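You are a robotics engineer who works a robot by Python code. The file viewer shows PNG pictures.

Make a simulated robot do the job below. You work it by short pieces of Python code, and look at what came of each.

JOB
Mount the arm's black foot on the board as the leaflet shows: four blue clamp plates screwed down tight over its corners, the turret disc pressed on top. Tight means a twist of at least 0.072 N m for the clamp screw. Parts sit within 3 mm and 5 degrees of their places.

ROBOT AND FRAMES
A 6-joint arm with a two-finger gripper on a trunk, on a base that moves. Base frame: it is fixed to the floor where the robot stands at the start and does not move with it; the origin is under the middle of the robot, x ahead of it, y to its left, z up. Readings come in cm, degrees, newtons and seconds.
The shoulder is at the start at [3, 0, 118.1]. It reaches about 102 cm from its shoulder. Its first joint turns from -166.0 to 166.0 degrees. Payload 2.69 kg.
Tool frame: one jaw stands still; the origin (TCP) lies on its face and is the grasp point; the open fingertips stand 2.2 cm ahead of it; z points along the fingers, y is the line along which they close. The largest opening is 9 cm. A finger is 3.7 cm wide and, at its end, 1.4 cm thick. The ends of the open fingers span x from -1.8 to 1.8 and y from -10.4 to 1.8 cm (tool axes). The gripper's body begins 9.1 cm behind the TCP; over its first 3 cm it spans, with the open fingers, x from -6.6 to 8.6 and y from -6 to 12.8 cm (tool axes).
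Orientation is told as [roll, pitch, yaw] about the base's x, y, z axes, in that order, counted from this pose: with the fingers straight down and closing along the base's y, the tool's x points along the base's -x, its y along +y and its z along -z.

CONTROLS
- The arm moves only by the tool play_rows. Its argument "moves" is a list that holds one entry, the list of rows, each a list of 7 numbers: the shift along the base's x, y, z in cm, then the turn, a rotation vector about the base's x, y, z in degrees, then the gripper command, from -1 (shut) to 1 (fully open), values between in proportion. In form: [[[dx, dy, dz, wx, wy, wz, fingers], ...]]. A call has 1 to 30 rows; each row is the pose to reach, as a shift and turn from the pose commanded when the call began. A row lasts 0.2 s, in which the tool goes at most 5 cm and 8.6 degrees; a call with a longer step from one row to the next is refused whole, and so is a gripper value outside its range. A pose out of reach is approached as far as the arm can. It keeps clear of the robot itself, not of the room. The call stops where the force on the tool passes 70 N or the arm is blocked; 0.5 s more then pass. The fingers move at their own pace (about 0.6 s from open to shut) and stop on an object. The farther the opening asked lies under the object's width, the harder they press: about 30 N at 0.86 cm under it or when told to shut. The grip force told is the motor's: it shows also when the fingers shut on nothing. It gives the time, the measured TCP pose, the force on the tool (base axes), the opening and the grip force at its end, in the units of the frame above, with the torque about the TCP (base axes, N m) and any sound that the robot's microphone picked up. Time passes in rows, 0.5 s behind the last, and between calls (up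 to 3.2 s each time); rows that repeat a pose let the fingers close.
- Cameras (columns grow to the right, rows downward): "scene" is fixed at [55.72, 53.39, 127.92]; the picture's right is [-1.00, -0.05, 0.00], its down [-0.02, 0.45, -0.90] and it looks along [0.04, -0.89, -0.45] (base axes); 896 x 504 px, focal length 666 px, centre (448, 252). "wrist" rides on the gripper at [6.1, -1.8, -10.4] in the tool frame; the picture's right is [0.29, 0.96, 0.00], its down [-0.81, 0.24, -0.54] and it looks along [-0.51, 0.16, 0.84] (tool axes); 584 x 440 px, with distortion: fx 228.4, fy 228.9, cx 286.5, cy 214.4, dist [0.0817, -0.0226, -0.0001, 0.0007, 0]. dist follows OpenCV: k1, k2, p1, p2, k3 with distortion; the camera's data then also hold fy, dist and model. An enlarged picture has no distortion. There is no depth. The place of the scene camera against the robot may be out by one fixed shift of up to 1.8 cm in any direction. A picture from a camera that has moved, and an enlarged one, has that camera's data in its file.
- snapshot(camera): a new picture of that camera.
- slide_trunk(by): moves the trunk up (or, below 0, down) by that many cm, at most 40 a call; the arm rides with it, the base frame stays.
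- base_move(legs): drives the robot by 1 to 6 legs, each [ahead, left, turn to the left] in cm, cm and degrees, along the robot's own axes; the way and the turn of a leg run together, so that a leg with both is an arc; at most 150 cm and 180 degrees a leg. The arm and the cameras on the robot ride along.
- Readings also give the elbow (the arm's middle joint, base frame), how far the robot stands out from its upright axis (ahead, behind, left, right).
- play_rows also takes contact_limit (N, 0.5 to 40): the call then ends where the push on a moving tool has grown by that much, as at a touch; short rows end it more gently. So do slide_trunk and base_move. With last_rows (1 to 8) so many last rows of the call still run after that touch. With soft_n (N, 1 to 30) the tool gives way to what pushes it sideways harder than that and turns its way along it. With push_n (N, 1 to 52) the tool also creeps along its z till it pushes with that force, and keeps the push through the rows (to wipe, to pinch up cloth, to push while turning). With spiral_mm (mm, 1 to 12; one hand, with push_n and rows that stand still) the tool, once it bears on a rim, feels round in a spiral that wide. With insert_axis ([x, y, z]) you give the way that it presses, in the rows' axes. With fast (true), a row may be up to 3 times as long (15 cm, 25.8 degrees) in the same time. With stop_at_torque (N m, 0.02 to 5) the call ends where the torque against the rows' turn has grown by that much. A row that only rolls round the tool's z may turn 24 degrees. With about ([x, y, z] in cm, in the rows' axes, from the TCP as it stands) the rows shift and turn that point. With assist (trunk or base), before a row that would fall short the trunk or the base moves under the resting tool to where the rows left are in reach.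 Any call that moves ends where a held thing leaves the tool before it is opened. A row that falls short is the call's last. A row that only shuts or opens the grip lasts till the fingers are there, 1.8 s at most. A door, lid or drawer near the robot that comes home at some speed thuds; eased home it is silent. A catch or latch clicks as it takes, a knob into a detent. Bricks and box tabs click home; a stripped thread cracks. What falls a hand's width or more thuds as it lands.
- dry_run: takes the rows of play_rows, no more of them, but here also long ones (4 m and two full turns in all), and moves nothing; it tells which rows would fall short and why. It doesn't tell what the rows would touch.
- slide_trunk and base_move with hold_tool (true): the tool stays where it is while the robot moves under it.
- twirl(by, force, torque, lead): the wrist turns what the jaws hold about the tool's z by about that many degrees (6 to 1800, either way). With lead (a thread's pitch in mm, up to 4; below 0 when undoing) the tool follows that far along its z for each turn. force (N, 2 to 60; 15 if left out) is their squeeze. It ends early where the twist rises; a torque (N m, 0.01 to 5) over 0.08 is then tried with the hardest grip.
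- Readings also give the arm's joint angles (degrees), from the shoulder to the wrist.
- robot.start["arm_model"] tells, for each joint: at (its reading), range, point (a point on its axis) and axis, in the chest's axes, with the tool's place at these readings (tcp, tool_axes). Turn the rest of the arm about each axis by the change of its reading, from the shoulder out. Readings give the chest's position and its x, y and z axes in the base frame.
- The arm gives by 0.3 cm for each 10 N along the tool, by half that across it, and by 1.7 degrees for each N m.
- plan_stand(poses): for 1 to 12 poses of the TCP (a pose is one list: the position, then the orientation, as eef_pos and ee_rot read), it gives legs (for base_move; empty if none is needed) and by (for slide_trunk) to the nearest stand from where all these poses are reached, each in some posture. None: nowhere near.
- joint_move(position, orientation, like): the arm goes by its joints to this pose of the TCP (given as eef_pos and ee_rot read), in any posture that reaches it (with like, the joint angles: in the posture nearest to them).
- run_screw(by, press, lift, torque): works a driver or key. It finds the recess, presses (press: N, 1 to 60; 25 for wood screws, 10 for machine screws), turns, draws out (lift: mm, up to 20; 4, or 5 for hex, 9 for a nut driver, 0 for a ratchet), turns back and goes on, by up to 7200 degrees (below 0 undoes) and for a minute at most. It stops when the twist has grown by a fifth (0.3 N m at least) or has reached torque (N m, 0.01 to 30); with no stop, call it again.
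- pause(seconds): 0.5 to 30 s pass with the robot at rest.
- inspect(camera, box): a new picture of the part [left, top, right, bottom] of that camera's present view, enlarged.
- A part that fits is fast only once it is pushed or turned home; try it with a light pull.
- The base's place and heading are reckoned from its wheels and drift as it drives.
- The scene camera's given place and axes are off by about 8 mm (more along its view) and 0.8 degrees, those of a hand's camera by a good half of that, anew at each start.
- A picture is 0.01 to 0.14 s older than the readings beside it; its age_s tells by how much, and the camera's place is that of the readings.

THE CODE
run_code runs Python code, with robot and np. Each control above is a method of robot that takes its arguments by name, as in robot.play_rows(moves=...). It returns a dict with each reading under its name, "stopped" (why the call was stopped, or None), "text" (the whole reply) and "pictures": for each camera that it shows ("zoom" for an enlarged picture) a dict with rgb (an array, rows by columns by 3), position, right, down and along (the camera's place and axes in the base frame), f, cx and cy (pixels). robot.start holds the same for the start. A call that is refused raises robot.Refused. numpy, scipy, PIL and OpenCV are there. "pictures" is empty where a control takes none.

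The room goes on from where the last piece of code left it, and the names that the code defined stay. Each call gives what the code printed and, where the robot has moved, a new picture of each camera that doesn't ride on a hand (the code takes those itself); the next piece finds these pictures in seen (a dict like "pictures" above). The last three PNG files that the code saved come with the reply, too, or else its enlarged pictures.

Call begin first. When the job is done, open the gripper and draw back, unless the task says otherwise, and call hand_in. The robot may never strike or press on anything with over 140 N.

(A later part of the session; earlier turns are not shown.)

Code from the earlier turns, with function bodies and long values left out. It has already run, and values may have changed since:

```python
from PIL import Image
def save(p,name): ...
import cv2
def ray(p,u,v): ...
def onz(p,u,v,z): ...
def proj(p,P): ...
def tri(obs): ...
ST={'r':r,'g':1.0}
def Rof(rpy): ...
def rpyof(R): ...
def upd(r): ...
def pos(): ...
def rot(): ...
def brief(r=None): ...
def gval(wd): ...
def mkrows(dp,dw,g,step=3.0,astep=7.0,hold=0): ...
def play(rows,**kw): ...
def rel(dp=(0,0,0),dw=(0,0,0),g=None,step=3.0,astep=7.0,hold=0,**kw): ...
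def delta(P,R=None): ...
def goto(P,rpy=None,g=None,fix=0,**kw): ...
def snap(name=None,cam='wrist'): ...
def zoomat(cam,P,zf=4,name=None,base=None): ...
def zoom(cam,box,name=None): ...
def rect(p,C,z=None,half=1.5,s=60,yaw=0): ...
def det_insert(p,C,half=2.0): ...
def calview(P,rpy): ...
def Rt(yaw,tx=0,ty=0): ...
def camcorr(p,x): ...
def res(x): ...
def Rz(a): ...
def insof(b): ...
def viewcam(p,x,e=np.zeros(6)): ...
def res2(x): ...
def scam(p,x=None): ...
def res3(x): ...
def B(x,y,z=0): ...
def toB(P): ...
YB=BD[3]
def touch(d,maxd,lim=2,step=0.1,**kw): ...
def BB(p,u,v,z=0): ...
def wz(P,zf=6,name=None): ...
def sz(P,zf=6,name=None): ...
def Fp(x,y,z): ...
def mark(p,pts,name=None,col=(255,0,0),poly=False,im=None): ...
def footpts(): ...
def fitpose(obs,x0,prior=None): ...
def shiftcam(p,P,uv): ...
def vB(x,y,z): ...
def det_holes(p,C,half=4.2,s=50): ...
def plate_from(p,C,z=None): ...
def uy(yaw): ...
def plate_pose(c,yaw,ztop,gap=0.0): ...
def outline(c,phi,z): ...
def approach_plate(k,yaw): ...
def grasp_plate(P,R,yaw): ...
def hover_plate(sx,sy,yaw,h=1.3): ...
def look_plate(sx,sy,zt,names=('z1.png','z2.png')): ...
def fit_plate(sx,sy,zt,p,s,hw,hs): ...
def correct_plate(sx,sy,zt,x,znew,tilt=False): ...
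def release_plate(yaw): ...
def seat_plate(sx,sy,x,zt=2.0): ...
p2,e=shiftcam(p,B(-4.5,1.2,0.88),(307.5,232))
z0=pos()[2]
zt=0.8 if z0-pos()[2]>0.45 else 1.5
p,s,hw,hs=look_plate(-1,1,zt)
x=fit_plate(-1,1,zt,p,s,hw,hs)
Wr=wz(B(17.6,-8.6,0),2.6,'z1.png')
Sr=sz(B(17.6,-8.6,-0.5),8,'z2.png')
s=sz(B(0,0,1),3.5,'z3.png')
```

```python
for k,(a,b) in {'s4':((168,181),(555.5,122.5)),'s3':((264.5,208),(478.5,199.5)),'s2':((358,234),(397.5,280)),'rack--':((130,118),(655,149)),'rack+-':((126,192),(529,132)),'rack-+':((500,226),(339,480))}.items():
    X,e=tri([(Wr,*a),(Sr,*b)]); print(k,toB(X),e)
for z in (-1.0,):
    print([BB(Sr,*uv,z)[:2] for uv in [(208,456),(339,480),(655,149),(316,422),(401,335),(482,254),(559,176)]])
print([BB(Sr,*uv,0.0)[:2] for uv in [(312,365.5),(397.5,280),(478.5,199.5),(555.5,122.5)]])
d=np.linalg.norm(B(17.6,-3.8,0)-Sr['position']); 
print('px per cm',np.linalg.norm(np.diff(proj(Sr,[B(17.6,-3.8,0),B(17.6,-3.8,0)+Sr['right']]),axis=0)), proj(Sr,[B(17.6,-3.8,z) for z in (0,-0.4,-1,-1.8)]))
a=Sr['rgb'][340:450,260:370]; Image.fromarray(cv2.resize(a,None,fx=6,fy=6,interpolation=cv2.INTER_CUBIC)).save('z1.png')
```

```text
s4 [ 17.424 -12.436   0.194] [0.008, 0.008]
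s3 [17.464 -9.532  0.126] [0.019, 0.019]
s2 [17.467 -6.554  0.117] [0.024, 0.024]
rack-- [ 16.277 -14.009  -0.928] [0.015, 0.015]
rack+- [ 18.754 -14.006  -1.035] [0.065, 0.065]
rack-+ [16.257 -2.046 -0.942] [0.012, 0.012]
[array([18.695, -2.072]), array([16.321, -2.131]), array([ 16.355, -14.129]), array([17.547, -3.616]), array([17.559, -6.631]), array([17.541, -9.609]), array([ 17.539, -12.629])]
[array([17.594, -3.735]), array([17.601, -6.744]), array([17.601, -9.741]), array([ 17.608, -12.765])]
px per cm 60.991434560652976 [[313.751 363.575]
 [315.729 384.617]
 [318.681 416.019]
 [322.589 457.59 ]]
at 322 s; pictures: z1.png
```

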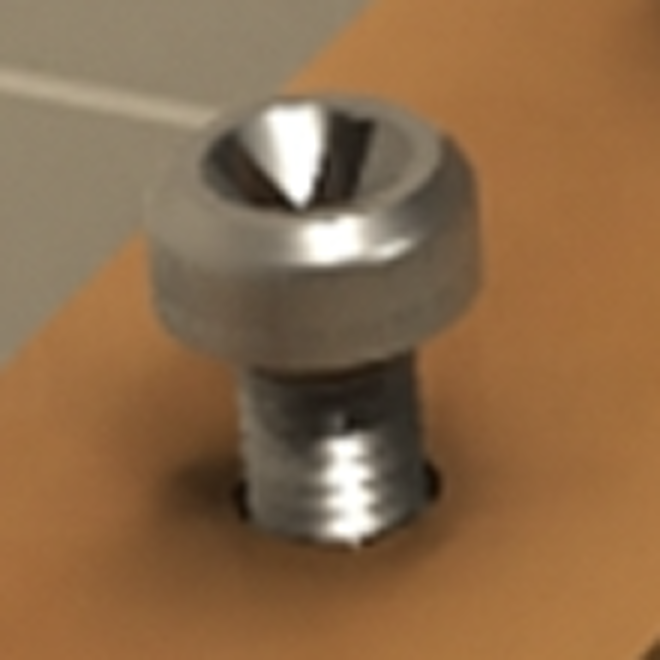

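```python
TS=25
SCR=[(17.5,-3.55),(17.5,-6.55),(17.5,-9.55),(17.5,-12.55)]
def screw_pose(c,yaw,zc,gap=0.0):
    R=Rt(YB+yaw,-TS); Pc=B(c[0],c[1],zc)+uy(yaw)*(0.45+gap)
    return Pc-R@np.array([0,0,0.98]),R
P,R=screw_pose(SCR[0],-90,0.01,0.12)
r=goto(B(12,-8,13),Rt(YB-90),g=gval(1.25)); brief()
r=goto(P+[0,0,8],R); brief(); r=goto(P+[0,0,1.8],R,step=1.5,fix=1,hold=1); brief(); print(r['joint angles'])
p=wz(B(*SCR[0],0),4); s=sz(B(*SCR[0],0.5),8)
pts=[B(*SCR[0],0.13),B(*SCR[1],0.13)]
tp=[p['TP']+p['TR']@np.array(v)-[0,0,1.8] for v in [(1.7,0,0.98),(-1.7,0,0.98)]]
mark(p,tp,'z1.png',(0,255,0),True,mark(p,pts)); mark(s,tp,'z2.png',(0,255,0),True,mark(s,pts))
```

```text
t 326.2 p [66.4, -23.27, 95.13] r [0.1, -0.1, -108.0] F [0.0, -0.3, -0.9] T [-0.04, -0.01, -0.02] w 1.27 gf 0.0 | stop: None ["joints allow a turn about the tool's z of: [70.0, -270.0]"]
t 328.1 p [73.02, -20.87, 91.04] r [24.6, 0.0, -107.9] F [-1.6, 0.1, 0.2] T [-0.02, -0.01, 0.02] w 1.27 gf 0.0 | stop: None ["joints allow a turn about the tool's z of: [40.0, -310.0]"]
t 330.3 p [72.94, -20.89, 84.81] r [25.1, -0.3, -107.9] F [-0.6, -1.0, 0.3] T [-0.02, -0.02, -0.01] w 1.27 gf 0.0 | stop: None ["joints allow a turn about the tool's z of: [10.0, -350.0]"]
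[-13.0, 55.0, 0.0, 98.0, -69.0, 6.3, 170.6]
at 330 s; pictures: scene, z1.png, z2.png
```

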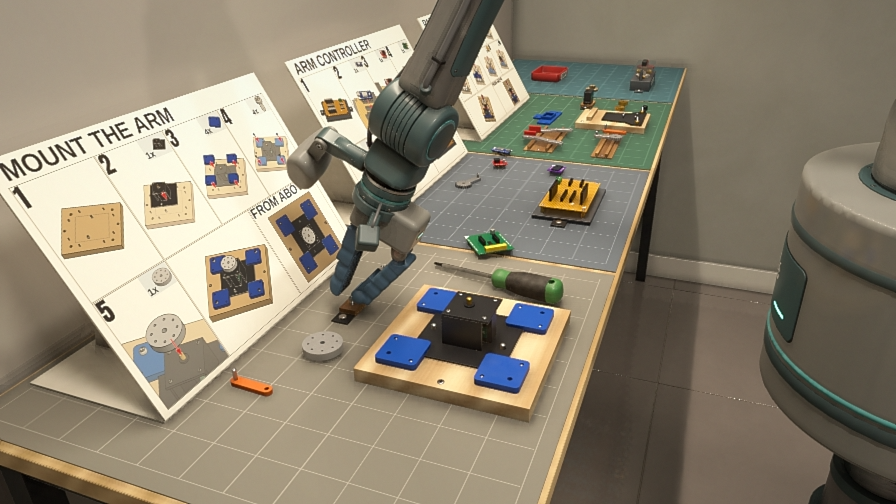

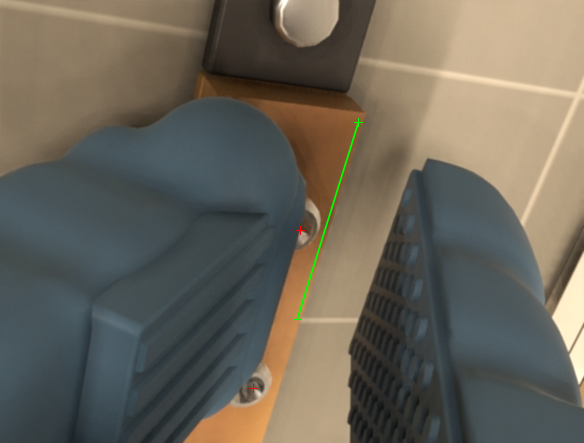

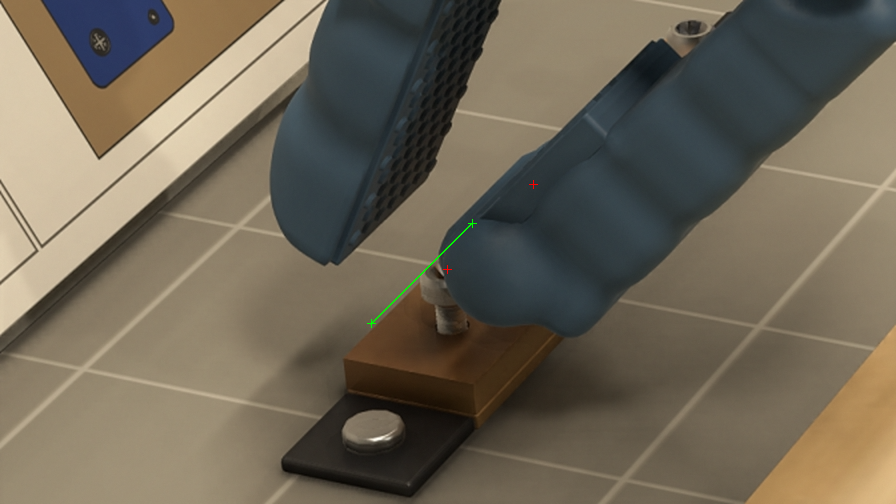

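```python
r=rel([0,0,7],step=1.5); brief(); print(r['joint angles'])
r=upd(robot.slide_trunk(by=-22,hold_tool=True)); brief(); print(r['joint angles'],r['trunk travel left (down, up)'],r['elbow'])
r=goto(P+[0,0,1.8],R,step=1.5,fix=1,hold=1); brief(); print(r['joint angles'])
p=wz(B(*SCR[0],0),4); s=sz(B(*SCR[0],0.5),8)
tp=[p['TP']+p['TR']@np.array(v)-[0,0,1.8] for v in [(1.7,0,0.98),(-1.7,0,0.98)]]
mark(p,tp,'z1.png',(0,255,0),True,mark(p,pts)); mark(s,tp,'z2.png',(0,255,0),True,mark(s,pts))
```

```text
t 331.9 p [73.01, -20.76, 91.53] r [25.1, -0.3, -107.9] F [0.3, 0.6, 0.5] T [0.03, 0.0, -0.01] w 1.27 gf 0.0 | stop: None ["joints allow a turn about the tool's z of: [40.0, -310.0]"]
[-13.1, 47.0, 0.0, 100.5, -37.1, 9.7, 138.5]
t 335.6 p [72.97, -20.72, 91.51] r [25.2, -0.3, -107.9] F [-0.6, -0.3, -0.2] T [0.01, 0.02, -0.02] w 1.27 gf 0.0 | stop: None 
[-13.1, 27.5, 0.0, 95.3, -10.9, 33.0, 111.0] [-3.0, 51.0] [29.57, -15.14, 130.58]
t 338.1 p [73.31, -20.87, 84.84] r [24.9, 0.0, -107.9] F [-0.3, 0.5, 0.1] T [0.01, -0.01, -0.01] w 1.27 gf 0.1 | stop: None ["joints allow a turn about the tool's z of: [60.0, -280.0]"]
[-12.8, 32.9, 0.0, 97.9, -12.6, 25.2, 113.3]
at 338 s; pictures: scene, z1.png, z2.png
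```

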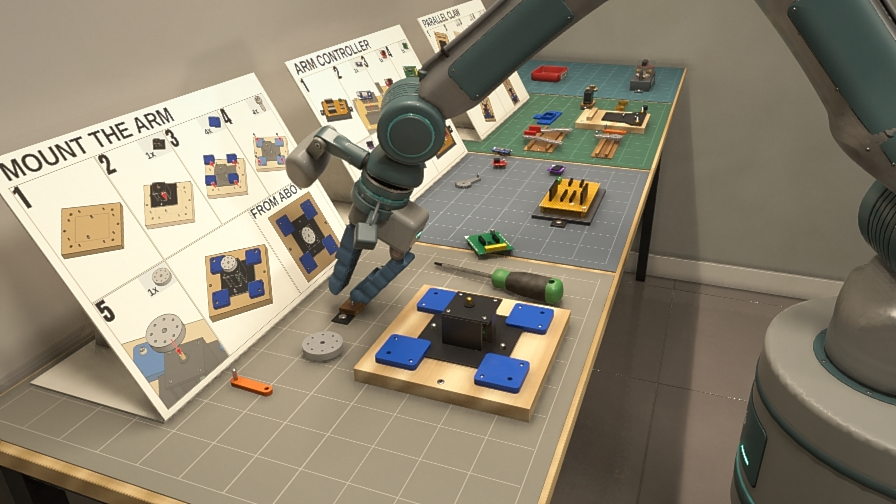

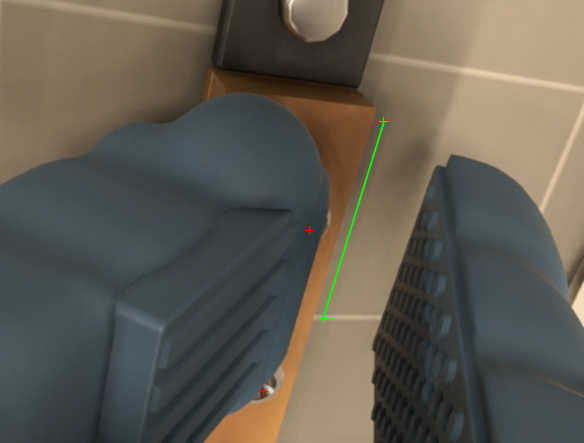

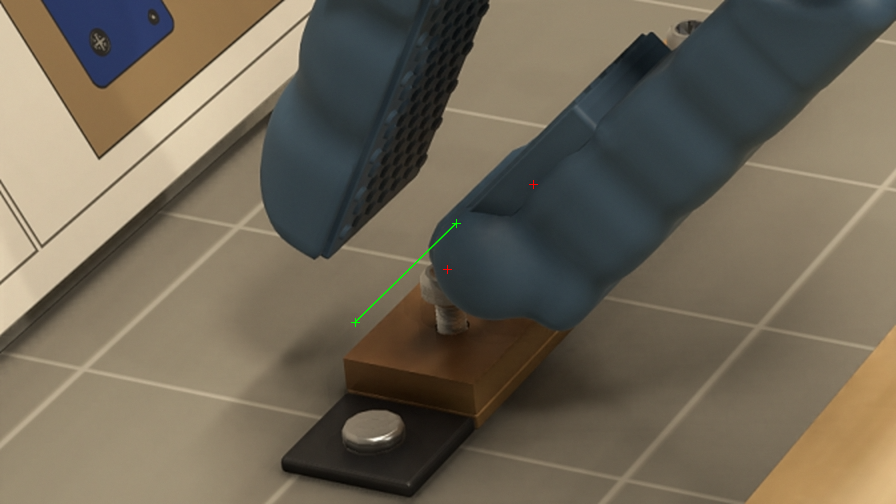

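```python
print(P, p['TP'])
d=P-p['TP']; r=rel([d[0]*0.8,d[1]*0.8,-1.0],step=0.3,contact_limit=2.5); brief()
r=touch([0,0,-1],1.1,2.0,step=0.06); brief(); print(pos()-P)
p=wz(B(*SCR[0],0),6,'z1.png'); s=sz(B(*SCR[0],0.0),10,'z2.png'); print(p['TP']-P)
```

```text
[ 73.103 -20.91   83.07 ] [ 73.303 -20.964  84.799]
t 339.4 p [73.11, -20.87, 83.79] r [24.9, 0.0, -107.9] F [-0.2, 0.6, -0.1] T [0.0, 0.04, -0.02] w 1.27 gf 0.0 | stop: None ["joints allow a turn about the tool's z of: [60.0, -280.0]"]
t 342.8 p [72.96, -20.87, 83.17] r [24.9, 0.0, -107.9] F [-0.1, -1.0, 1.1] T [-0.01, 0.02, 0.01] w 1.23 gf 0.1 | stop: stopped in row 14: the force on the tool changed by as much as was asked; the commanded pose now lies on the row's line, as far along as the tool got ["joints allow a turn about the tool's z of: [60.0, -280.0]", "stopped in row 14: the force on the tool changed by as much as was asked; the commanded pose now lies on the row's line, as far along as the tool got"]
[-0.143  0.04   0.1  ]
[-0.095 -0.025  0.138]
at 343 s; pictures: scene, z1.png, z2.png
```

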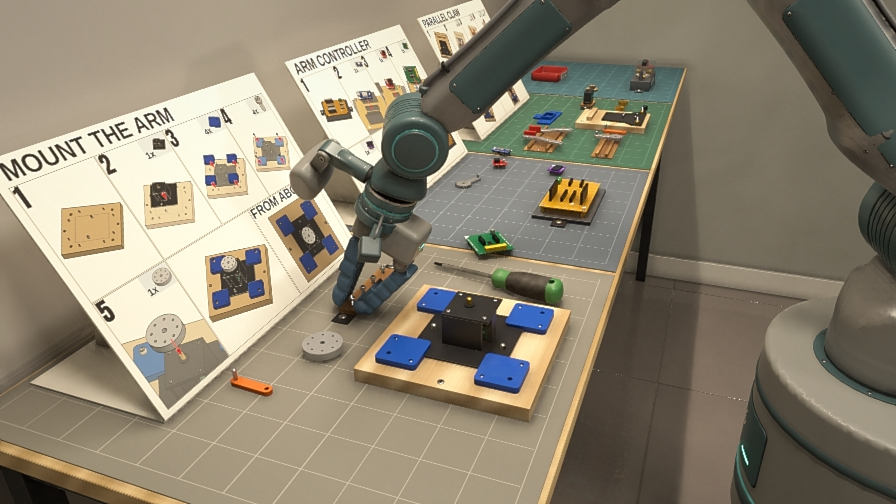

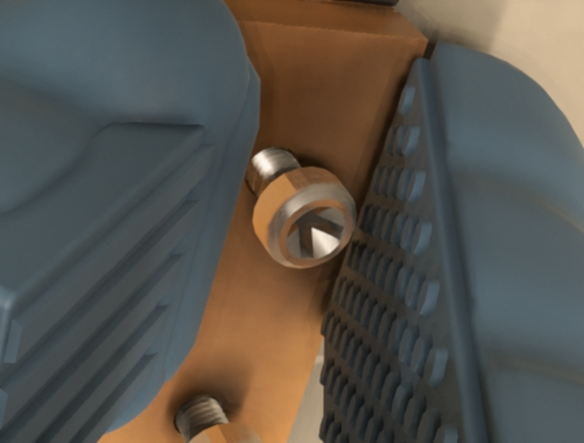

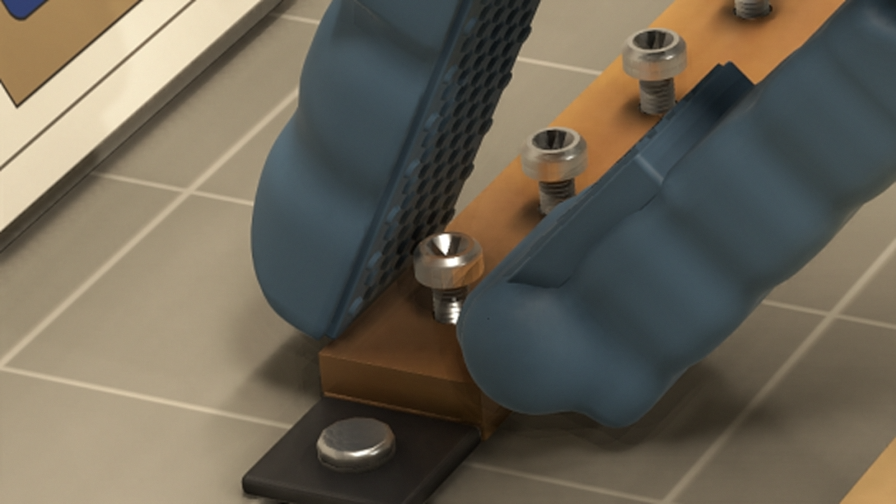

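```python
r=rel([0,0,0.0],g=gval(0.88),hold=4); brief()
r=touch([0,0,-1],0.3,1.8,step=0.04); brief(); print(pos()-P)
r=rel([0,0,0.02],g=gval(0.55),hold=5); brief()
p=wz(B(*SCR[0],0),6,'z1.png'); s=sz(B(*SCR[0],0.0),10,'z2.png')
```

```text
t 343.9 p [73.09, -20.87, 83.12] r [25.2, 0.1, -107.9] F [-0.9, -0.1, 0.1] T [-0.01, 0.0, 0.0] w 0.88 gf 0.0 | stop: None ['mean force: [0.04, 0.15, 0.33]', "joints allow a turn about the tool's z of: [60.0, -280.0]"]
t 345.1 p [72.94, -20.7, 83.04] r [25.2, 0.1, -107.9] F [0.6, 0.6, 1.2] T [0.02, 0.0, -0.02] w 0.85 gf 0.0 | stop: stopped in row 3: the force on the tool changed by as much as was asked; the commanded pose now lies on the row's line, as far along as the tool got ["joints allow a turn about the tool's z of: [60.0, -280.0]", "stopped in row 3: the force on the tool changed by as much as was asked; the commanded pose now lies on the row's line, as far along as the tool got"]
[-0.163  0.21  -0.03 ]
t 346.5 p [73.03, -20.8, 83.21] r [25.0, 0.1, -107.9] F [1.2, -0.4, 1.1] T [-0.03, -0.03, 0.0] w 0.53 gf 1.5 | stop: None ['mean force: [0.46, -0.17, 0.48]', "joints allow a turn about the tool's z of: [60.0, -280.0]"]
at 347 s; pictures: scene, z1.png, z2.png
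```

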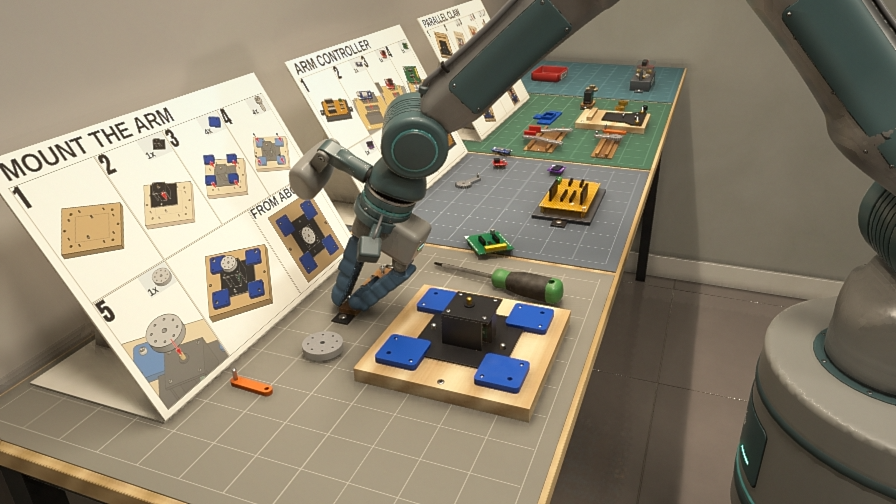

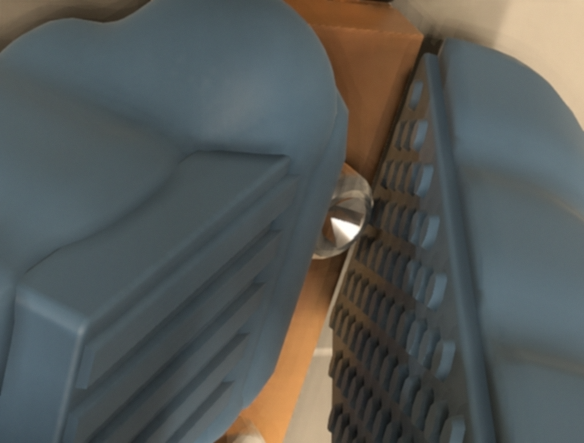

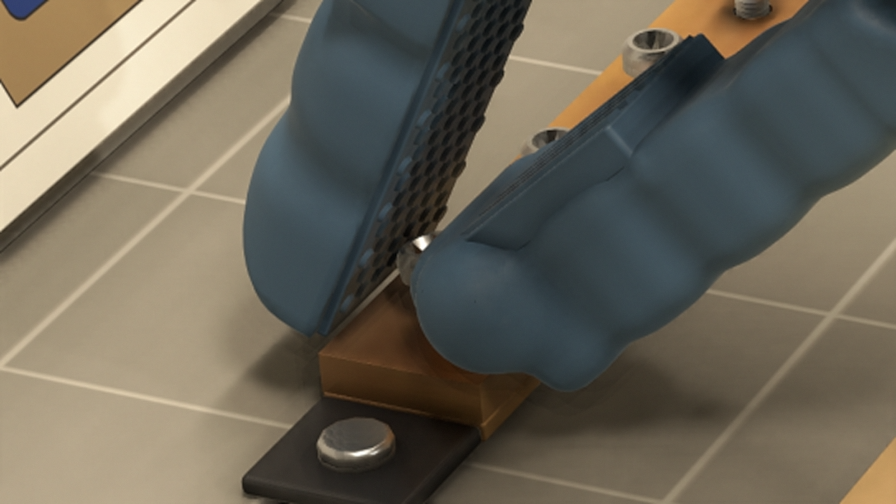

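```python
def toolmarks(p,c,pts,col,im=None,poly=True):
    return mark(c,[p['TP']+p['TR']@np.array(v,float) for v in pts],None,col,poly,im)
p0,s0=p,s
r=rel([0,0,0.1],g=gval(1.25),hold=4); brief()
p=wz(B(*SCR[0],0),6); s=sz(B(*SCR[0],0.0),10)
for c,n in ((p,'z1.png'),(s,'z2.png')):
    im=toolmarks(p,c,[(1.7,0,1.98),(-1.7,0,1.98),(-1.7,0,-1),(1.7,0,-1)],(0,255,0))
    circ=[B(17.5+0.45*np.cos(a),-3.55+0.45*np.sin(a),0.01) for a in np.linspace(0,2*np.pi,24)]
    cv2.polylines(im,[np.round(proj(c,circ)*16).astype(np.int32)],True,(255,0,0),1,cv2.LINE_AA,4)
    mark(c,[B(18.7,-2.05,-0.96),B(16.3,-2.05,-0.96)],n,im=im)
print(p['TP']-P)
```

```text
t 347.6 p [73.06, -21.07, 83.39] r [25.0, 0.1, -107.9] F [-0.5, -0.8, 0.1] T [-0.06, 0.01, 0.0] w 1.27 gf 0.1 | stop: None ['mean force: [-0.04, -0.12, -0.07]', "joints allow a turn about the tool's z of: [60.0, -280.0]"]
[ 0.01  -0.18   0.293]
at 348 s; pictures: scene, z1.png, z2.png
```

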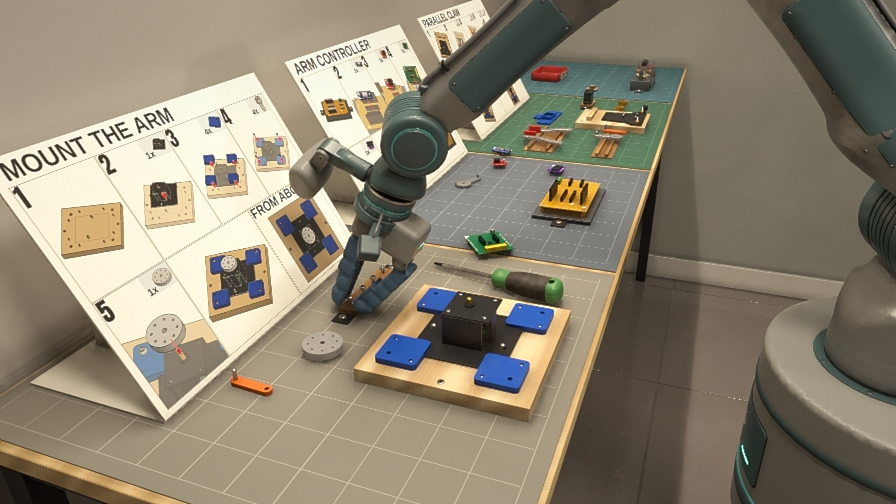

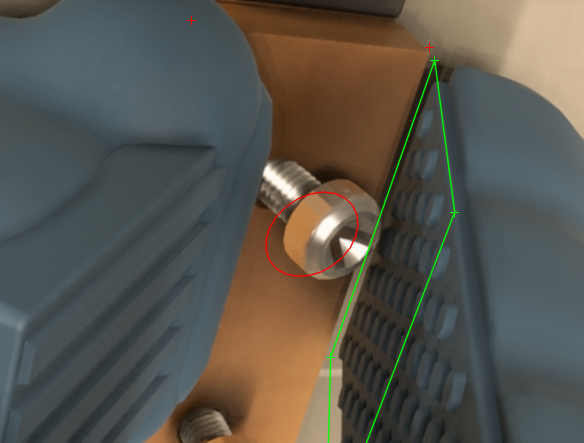

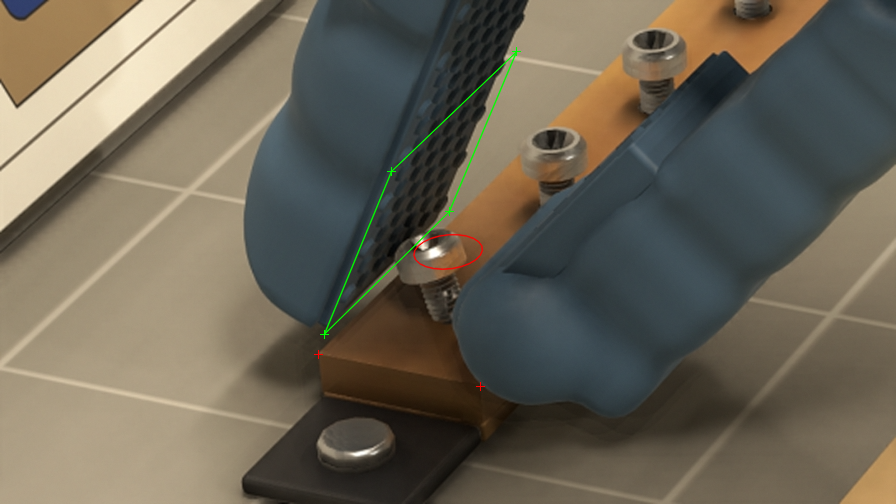

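```python
FY=0.12
def look_screw(c,zc=0.01):
    p=wz(B(*c,0),6); s=sz(B(*c,0.0),10)
    for cam,n in ((p,'z1.png'),(s,'z2.png')):
        im=toolmarks(p,cam,[(1.7,FY,1.98),(-1.7,FY,1.98)],(0,255,0))
        circ=[B(c[0]+0.45*np.cos(a),c[1]+0.45*np.sin(a),zc) for a in np.linspace(0,2*np.pi,24)]
        cv2.polylines(im,[np.round(proj(cam,circ)*16).astype(np.int32)],True,(255,0,0),1,cv2.LINE_AA,4)
        Image.fromarray(im).save(n)
    return p,s
r=rel(vB(-0.33,0.08,0),step=0.06,hold=3); brief()
r=touch([0,0,-1],0.4,1.8,step=0.04); brief()
p,s=look_screw(SCR[0]); print(Rz(YB).T@(p['TP']-P))
```

```text
t 349.6 p [72.84, -20.79, 83.32] r [25.0, 0.0, -107.9] F [-0.6, 0.2, -0.3] T [0.02, 0.02, 0.02] w 1.27 gf 0.0 | stop: None ['mean force: [-0.1, -0.07, 0.19]', "joints allow a turn about the tool's z of: [50.0, -290.0]"]
t 351.6 p [72.8, -20.8, 83.22] r [25.0, 0.0, -107.9] F [0.2, 0.1, 1.6] T [0.0, 0.01, 0.02] w 1.27 gf 0.0 | stop: stopped in row 7: the force on the tool changed by as much as was asked; the commanded pose now lies on the row's line, as far along as the tool got ["joints allow a turn about the tool's z of: [50.0, -290.0]", "stopped in row 7: the force on the tool changed by as much as was asked; the commanded pose now lies on the row's line, as far along as the tool got"]
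[-0.327 -0.018  0.159]
at 352 s; pictures: scene, z1.png, z2.png
```

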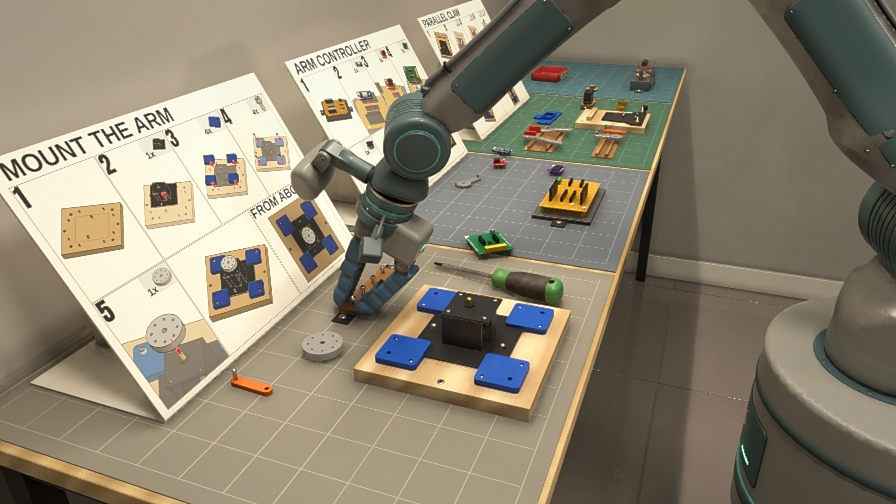

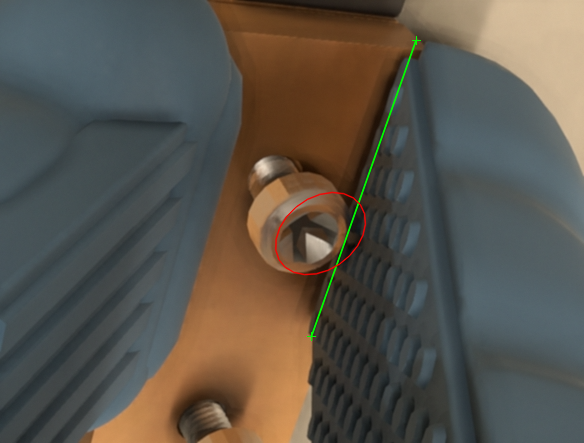

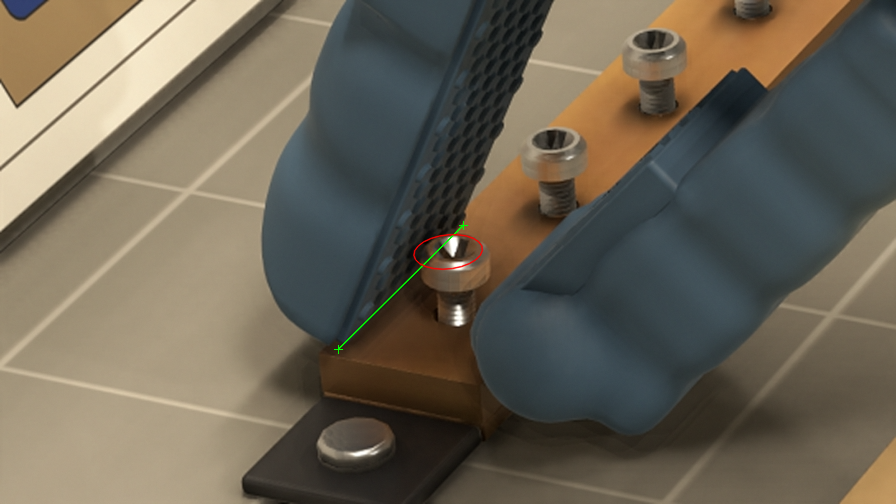

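```python
r=rel([0,0,0.0],g=gval(0.92),hold=4); brief()
r=touch([0,0,-1],0.3,1.8,step=0.04); brief(); print(Rz(YB).T@(pos()-P))
r=rel([0,0,0.0],g=gval(0.55),hold=5); brief()
p,s=look_screw(SCR[0]); print(Rz(YB).T@(p['TP']-P))
```

```text
t 352.8 p [72.81, -20.79, 83.18] r [24.9, 0.0, -107.8] F [0.3, 0.0, 0.7] T [0.01, -0.04, 0.03] w 1.0 gf 0.0 | stop: None ['mean force: [-0.08, 0.07, 0.23]', "joints allow a turn about the tool's z of: [50.0, -290.0]"]
t 354.4 p [72.83, -20.74, 83.07] r [24.9, 0.0, -107.8] F [-0.1, -0.5, 0.9] T [-0.01, -0.01, 0.01] w 1.0 gf 0.2 | stop: stopped in row 5: the force on the tool changed by as much as was asked; the commanded pose now lies on the row's line, as far along as the tool got ["joints allow a turn about the tool's z of: [50.0, -290.0]", "stopped in row 5: the force on the tool changed by as much as was asked; the commanded pose now lies on the row's line, as far along as the tool got"]
[-0.312  0.078 -0.   ]
t 356.4 p [72.81, -20.77, 83.08] r [25.4, 0.2, -107.9] F [1.2, -0.4, 1.5] T [-0.01, -0.03, 0.01] w 0.67 gf 5.0 | stop: None ['mean force: [0.57, -0.48, 1.69]', "joints allow a turn about the tool's z of: [50.0, -290.0]"]
[-0.238  0.058  0.059]
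at 356 s; pictures: scene, z1.png, z2.png
```

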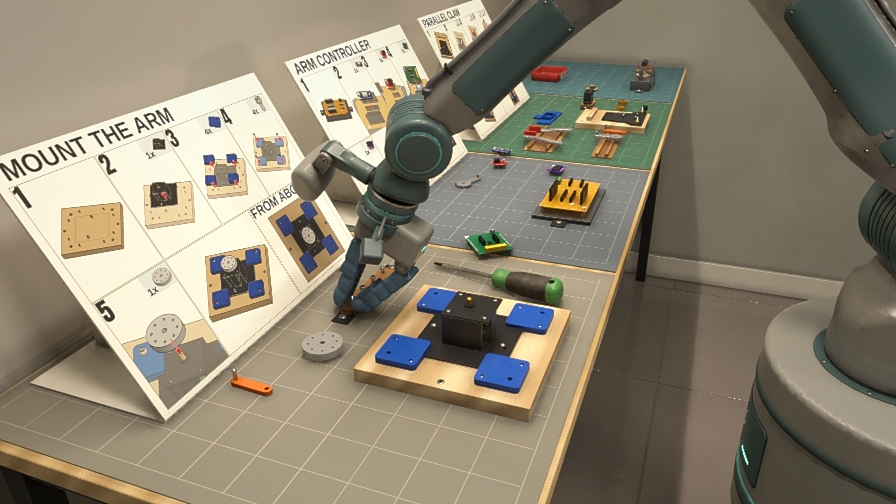

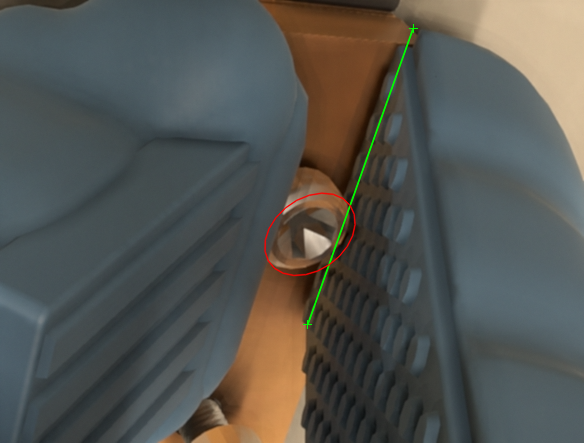

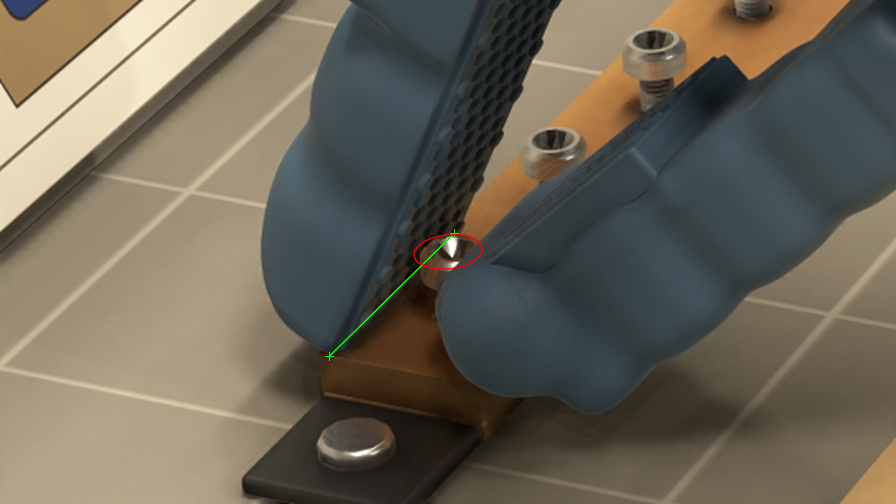

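```python
r=rel([0,0,0.0],g=gval(0.23),hold=4); brief()
r=rel([0,0,0.5],step=0.1,hold=1); brief()
p,s=look_screw(SCR[0]); save(s,'z3.png')
r=rel([0,0,1.3],step=0.15,hold=1); brief()
p,s=look_screw(SCR[0],1.8)
```

```text
t 357.8 p [72.83, -20.76, 83.07] r [25.3, 0.0, -107.7] F [1.1, -0.4, 0.8] T [0.01, -0.05, 0.0] w 0.65 gf 13.5 | stop: None ['mean force: [0.93, -0.47, 1.17]', "joints allow a turn about the tool's z of: [50.0, -290.0]"]
t 359.0 p [72.94, -20.8, 83.47] r [25.3, 0.2, -107.9] F [1.6, -0.3, -1.0] T [-0.02, -0.02, 0.0] w 0.5 gf 11.4 | stop: None ["joints allow a turn about the tool's z of: [60.0, -280.0]"]
t 360.2 p [72.81, -20.64, 83.97] r [25.2, 0.1, -107.8] F [-0.5, 0.0, -0.8] T [0.0, 0.0, -0.05] w 0.15 gf 0.1 | stop: stopped in row 4: the held thing left the tool; the commanded pose is now the measured one ["joints allow a turn about the tool's z of: [60.0, -280.0]", 'stopped in row 4: the held thing left the tool; the commanded pose is now the measured one']
at 360 s; pictures: scene, z3.png, z1.png, z2.png
```

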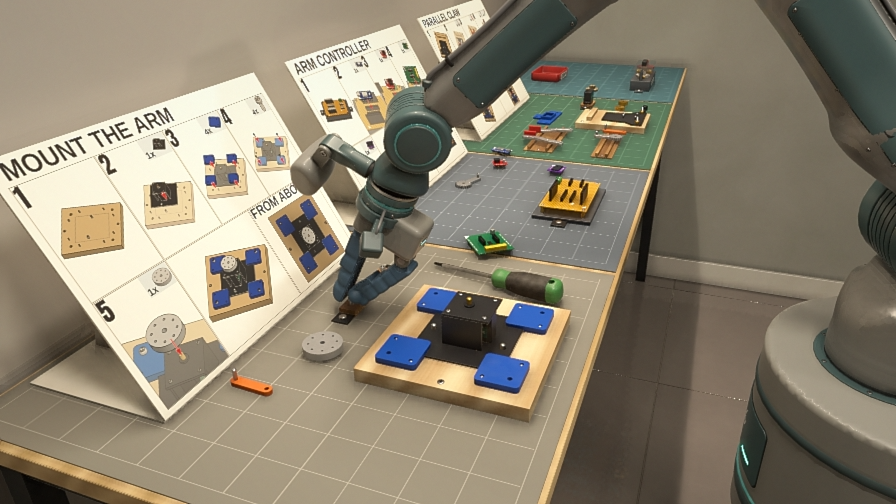

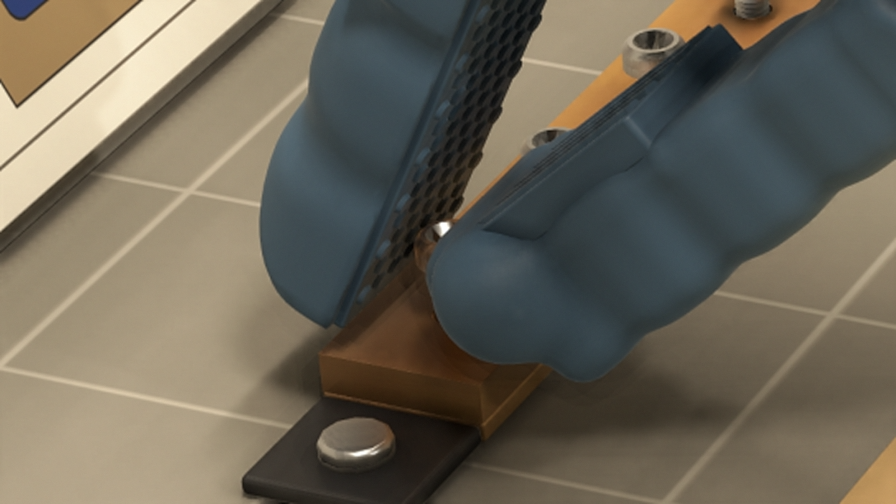

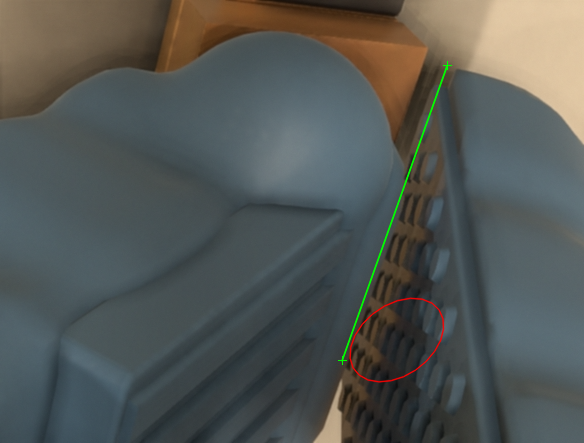

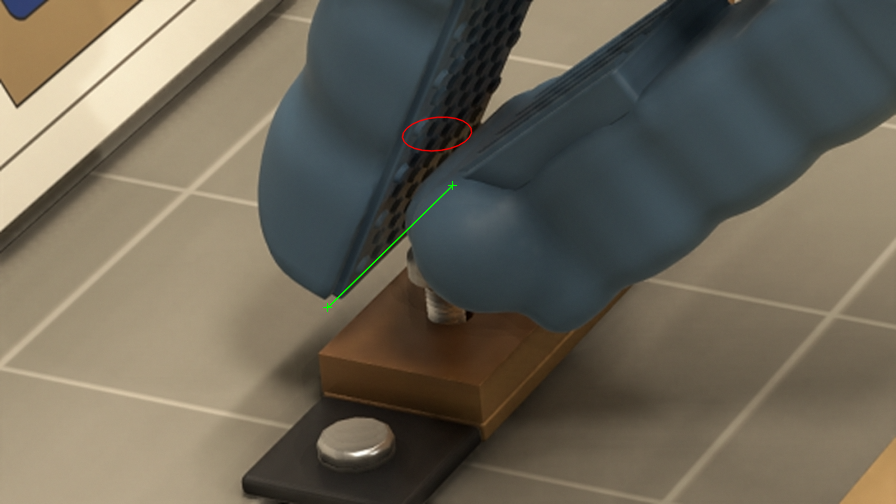

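```python
r=rel([0,0,0.2],g=gval(1.3),hold=3); brief()
p,s=look_screw(SCR[0])
# roller end centre in the earlier grip picture, for x = 16.07
for uv in [(505,325),(500,320)]:
    O,d=ray(s,*uv); Ob=toB(O); db=Rz(YB).T@d
    t=(-2.15-Ob[1])/db[1]; print(Ob+t*db)
```

```text
t 361.1 p [72.78, -20.79, 84.15] r [25.1, 0.1, -107.8] F [0.0, -0.5, 0.1] T [-0.01, -0.01, 0.01] w 1.27 gf 0.0 | stop: None ['mean force: [-0.31, 0.04, 0.03]', "joints allow a turn about the tool's z of: [60.0, -280.0]"]
[15.896 -2.15  -0.004]
[15.963 -2.15   0.058]
at 361 s; pictures: scene, z1.png, z2.png
```

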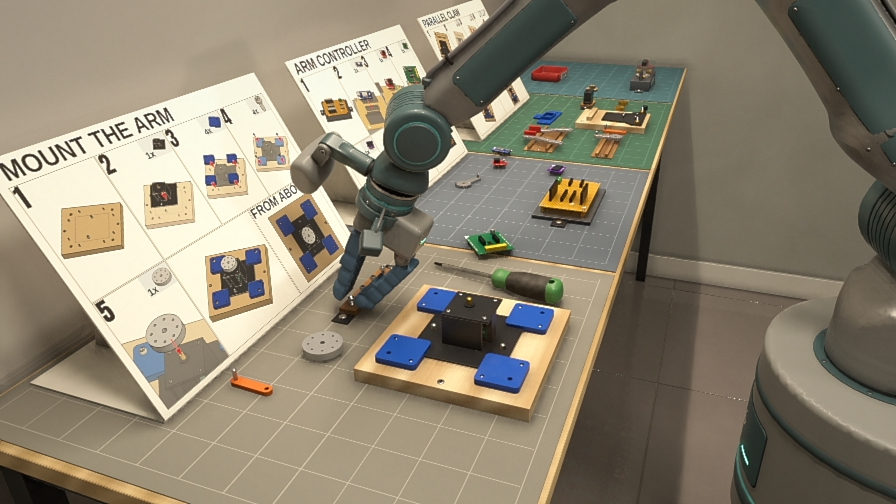

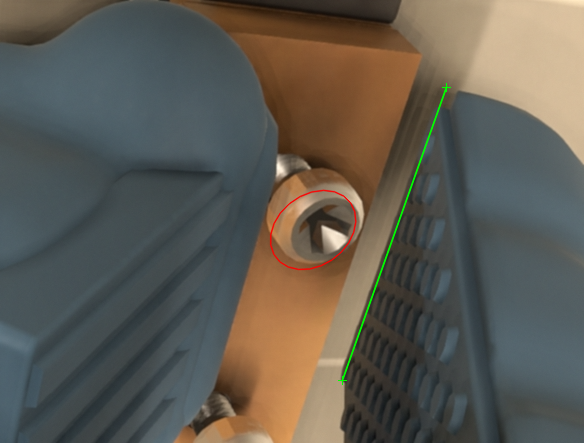

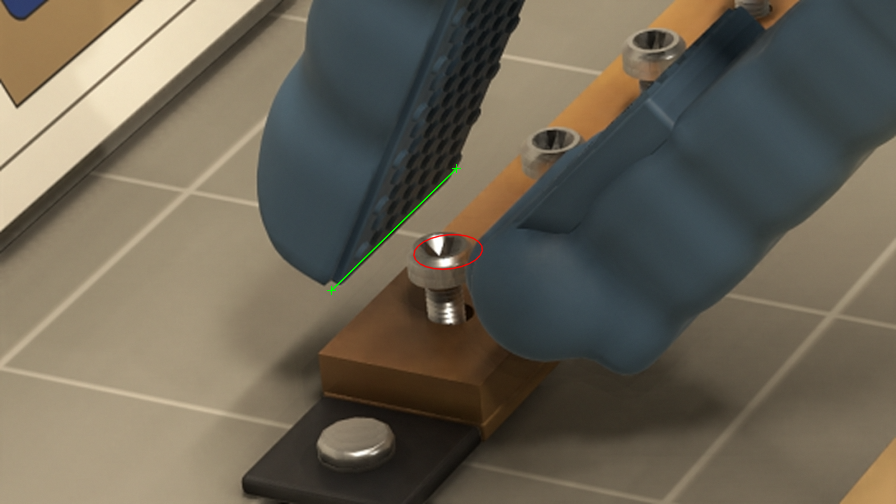

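```python
r=rel([0,0,7],step=2)
def slide_test(th,c,wd=0.9):
    R=Rt(YB-90,-th)
    low=np.array([0,FY,1.98]) if th<20 else np.array([0,-(wd+0.9),0.35])+R.T@np.array([0,0,-0.9])
    Pq=B(*c,0.8)-R@low
    goto(Pq+[0,0,6],R,g=gval(wd)); goto(Pq+[0,0,0.6],R,step=1.5)
    r=touch([0,0,-1],1.0,3,step=0.08); print('touch',toB(pos())-toB(Pq),r['wrist_force'])
    r=rel([0,0,-0.12],hold=5); print([l for l in r['text'].split('\n') if 'mean' in l], r['ft_torque'])
    for i in range(4):
        r=rel(vB(0,-0.15,0),step=0.15,hold=4); print(Rz(YB).T@np.array(r['mean force']),r['ft_torque'])
    rel([0,0,6],step=1.5)
slide_test(12,(5.6,6.0)); slide_test(36,(5.6,6.0))
```

```text
touch [0.109 0.216 0.076] [-0.3, -1.7, 2.1]
['mean force: [-0.8, 0.77, 3.51]'] [0.0, -0.02, 0.04]
[-0.865  1.413  3.75 ] [0.01, -0.01, -0.01]
[-0.34   1.088  2.23 ] [0.02, 0.0, -0.01]
[-0.928  2.033  3.96 ] [0.03, -0.03, -0.03]
[-0.527  1.049  1.93 ] [0.01, -0.03, -0.01]
touch [ 0.326 -0.213  1.327] [-0.8, -0.2, 0.2]
['mean force: [-0.03, 0.0, -0.04]'] [0.01, 0.0, -0.02]
[-0.067 -0.053 -0.03 ] [-0.02, 0.0, 0.0]
[ 0.004 -0.272 -0.18 ] [0.01, 0.02, -0.04]
[ 0.158  0.292 -0.07 ] [-0.01, 0.0, 0.04]
[-0.018  0.12   0.05 ] [0.02, 0.0, 0.0]
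at 388 s; pictures: scene
```

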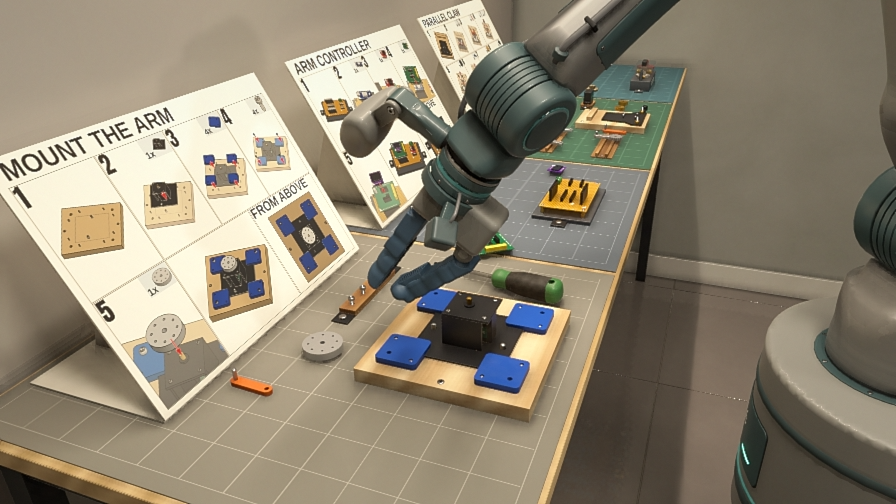

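```python
print(ST['r']['text'])
r=goto(pos()+[0,0,4],Rt(YB-90,-15)); r=goto(B(8,12,12),Rt(YB,-15)); brief(); print(r['joint angles'])
R=Rt(YB,-36); wd=0.9
low=np.array([0,-(wd+0.9),0.35])+R.T@np.array([0,0,-0.9])
Pq=B(12,19,-1.8)-R@low
goto(Pq+[0,0,8],R); goto(Pq+[0,0,0.6],R,step=1.5); brief()
r=touch([0,0,-1],1.0,3,step=0.08); print('touch',toB(pos())-toB(Pq),r['wrist_force'],r['joint angles'])
r=rel([0,0,-0.15],hold=5); print(r['mean force'], r['ft_torque'])
for i in range(4):
    r=rel(vB(-0.2,0,0),step=0.2,hold=4); print(Rz(YB).T@np.array(r['mean force']),r['ft_torque'])
r=rel([0,0,8],step=1.5)
```

```text
time_s: 387.7
eef_pos: [65.74, -9.3, 92.17]
ee_rot: [35.0, 0.0, -107.6]
wrist_force: [0.4, 0.5, 0.7]
ft_torque: [-0.01, 0.01, -0.01]
grip_width: 0.94
grip_force: 0.1
joint angles: [-27.5, 16.4, 0.0, 115.7, -44.8, 21.9, 155.5]
elbow: [22.43, -10.22, 133.82]
joints allow a turn about the tool's z of: [20.0, -330.0]
trunk travel left (down, up): [-3.1, 50.9]
robot x, y, heading: [4.86, -12.22, -17.8]
stands out: [64.8, 27.0, 30.0, 27.0]
chest position: [4.82, -11.95, 96.21]
chest axes: [[0.9519, -0.3063, -0.0024], [0.3063, 0.9519, -0.001], [0.0026, 0.0002, 1.0]]
t 392.4 p [68.81, -2.86, 94.31] r [14.9, 0.1, -17.3] F [0.4, 0.0, 0.4] T [0.01, -0.01, -0.02] w 0.94 gf 0.0 | stop: None ["joints allow a turn about the tool's z of: [150.0, -180.0]"]
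[-21.8, 29.8, 0.0, 84.6, 15.9, 60.9, 14.1]
t 395.3 p [75.06, 3.47, 82.99] r [36.2, 0.2, -17.9] F [0.5, 0.3, 0.1] T [0.01, 0.02, -0.01] w 0.94 gf 0.1 | stop: None ["joints allow a turn about the tool's z of: [180.0, -160.0]"]
touch [-0.041  0.019  0.007] [-0.1, -0.6, 0.7] [-20.6, 44.6, 0.0, 83.8, 47.7, 48.4, -11.0]
[-1.05, -0.09, 3.93] [-0.06, -0.03, 0.0]
[ 2.299 -0.615  3.95 ] [-0.09, 0.0, 0.02]
[ 1.584 -0.614  3.28 ] [-0.13, -0.02, 0.03]
[ 1.616 -0.972  3.56 ] [-0.11, -0.06, 0.01]
[ 2.107 -0.54   3.41 ] [-0.08, -0.08, 0.04]
at 405 s; pictures: scene
```

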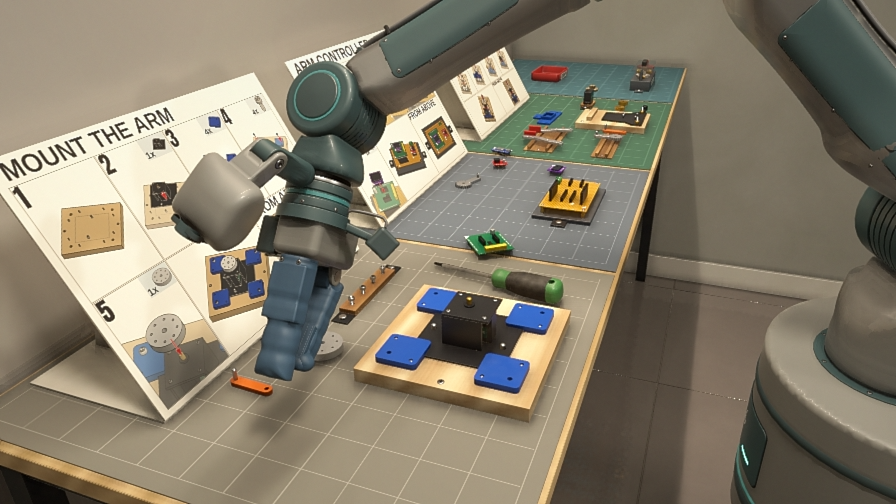

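```python
def screw_pose2(c,th=27,shift=-0.25):
    P1,R1=screw_pose(c,-90,0.01,0.12)
    P1=P1+vB(-0.18+shift,0,0.04)
    Pc=P1+R1@np.array([0,FY,1.05]); R=Rt(YB-90,-th)
    return Pc-R@np.array([0,FY,1.05]),R
P,R=screw_pose2(SCR[0])
r=goto(B(12,10,13),Rt(YB-20,-10)); r=goto(B(14,-3.5,12),Rt(YB-90,-10),g=gval(1.3)); 
r=goto(P+vB(0.3,0,6),R); r=goto(P+vB(0.3,0,1.6),R,step=1.5,hold=1); brief(); print(r['joint angles'])
p=wz(B(*SCR[0],0),6); d=P+vB(0.3,0,0.45)-p['TP']; print(d)
r=rel(d,step=0.2,contact_limit=2.5); brief()
p,s=look_screw(SCR[0]); print(Rz(YB).T@(p['TP']-P))
```

```text
t 412.2 p [72.91, -20.75, 84.76] r [27.1, 0.1, -107.6] F [-0.2, -0.4, -0.4] T [0.0, 0.01, -0.02] w 1.21 gf 0.1 | stop: None ["joints allow a turn about the tool's z of: [50.0, -290.0]"]
[-13.2, 31.8, 0.0, 100.8, -16.2, 21.4, 116.8]
[ 0.092 -0.148 -1.248]
t 414.1 p [72.94, -20.86, 83.36] r [27.0, 0.1, -107.6] F [-0.1, 0.0, -0.3] T [0.0, -0.02, -0.01] w 1.21 gf 0.1 | stop: None ["joints allow a turn about the tool's z of: [50.0, -290.0]"]
[0.356 0.071 0.267]
at 414 s; pictures: scene, z1.png, z2.png
```

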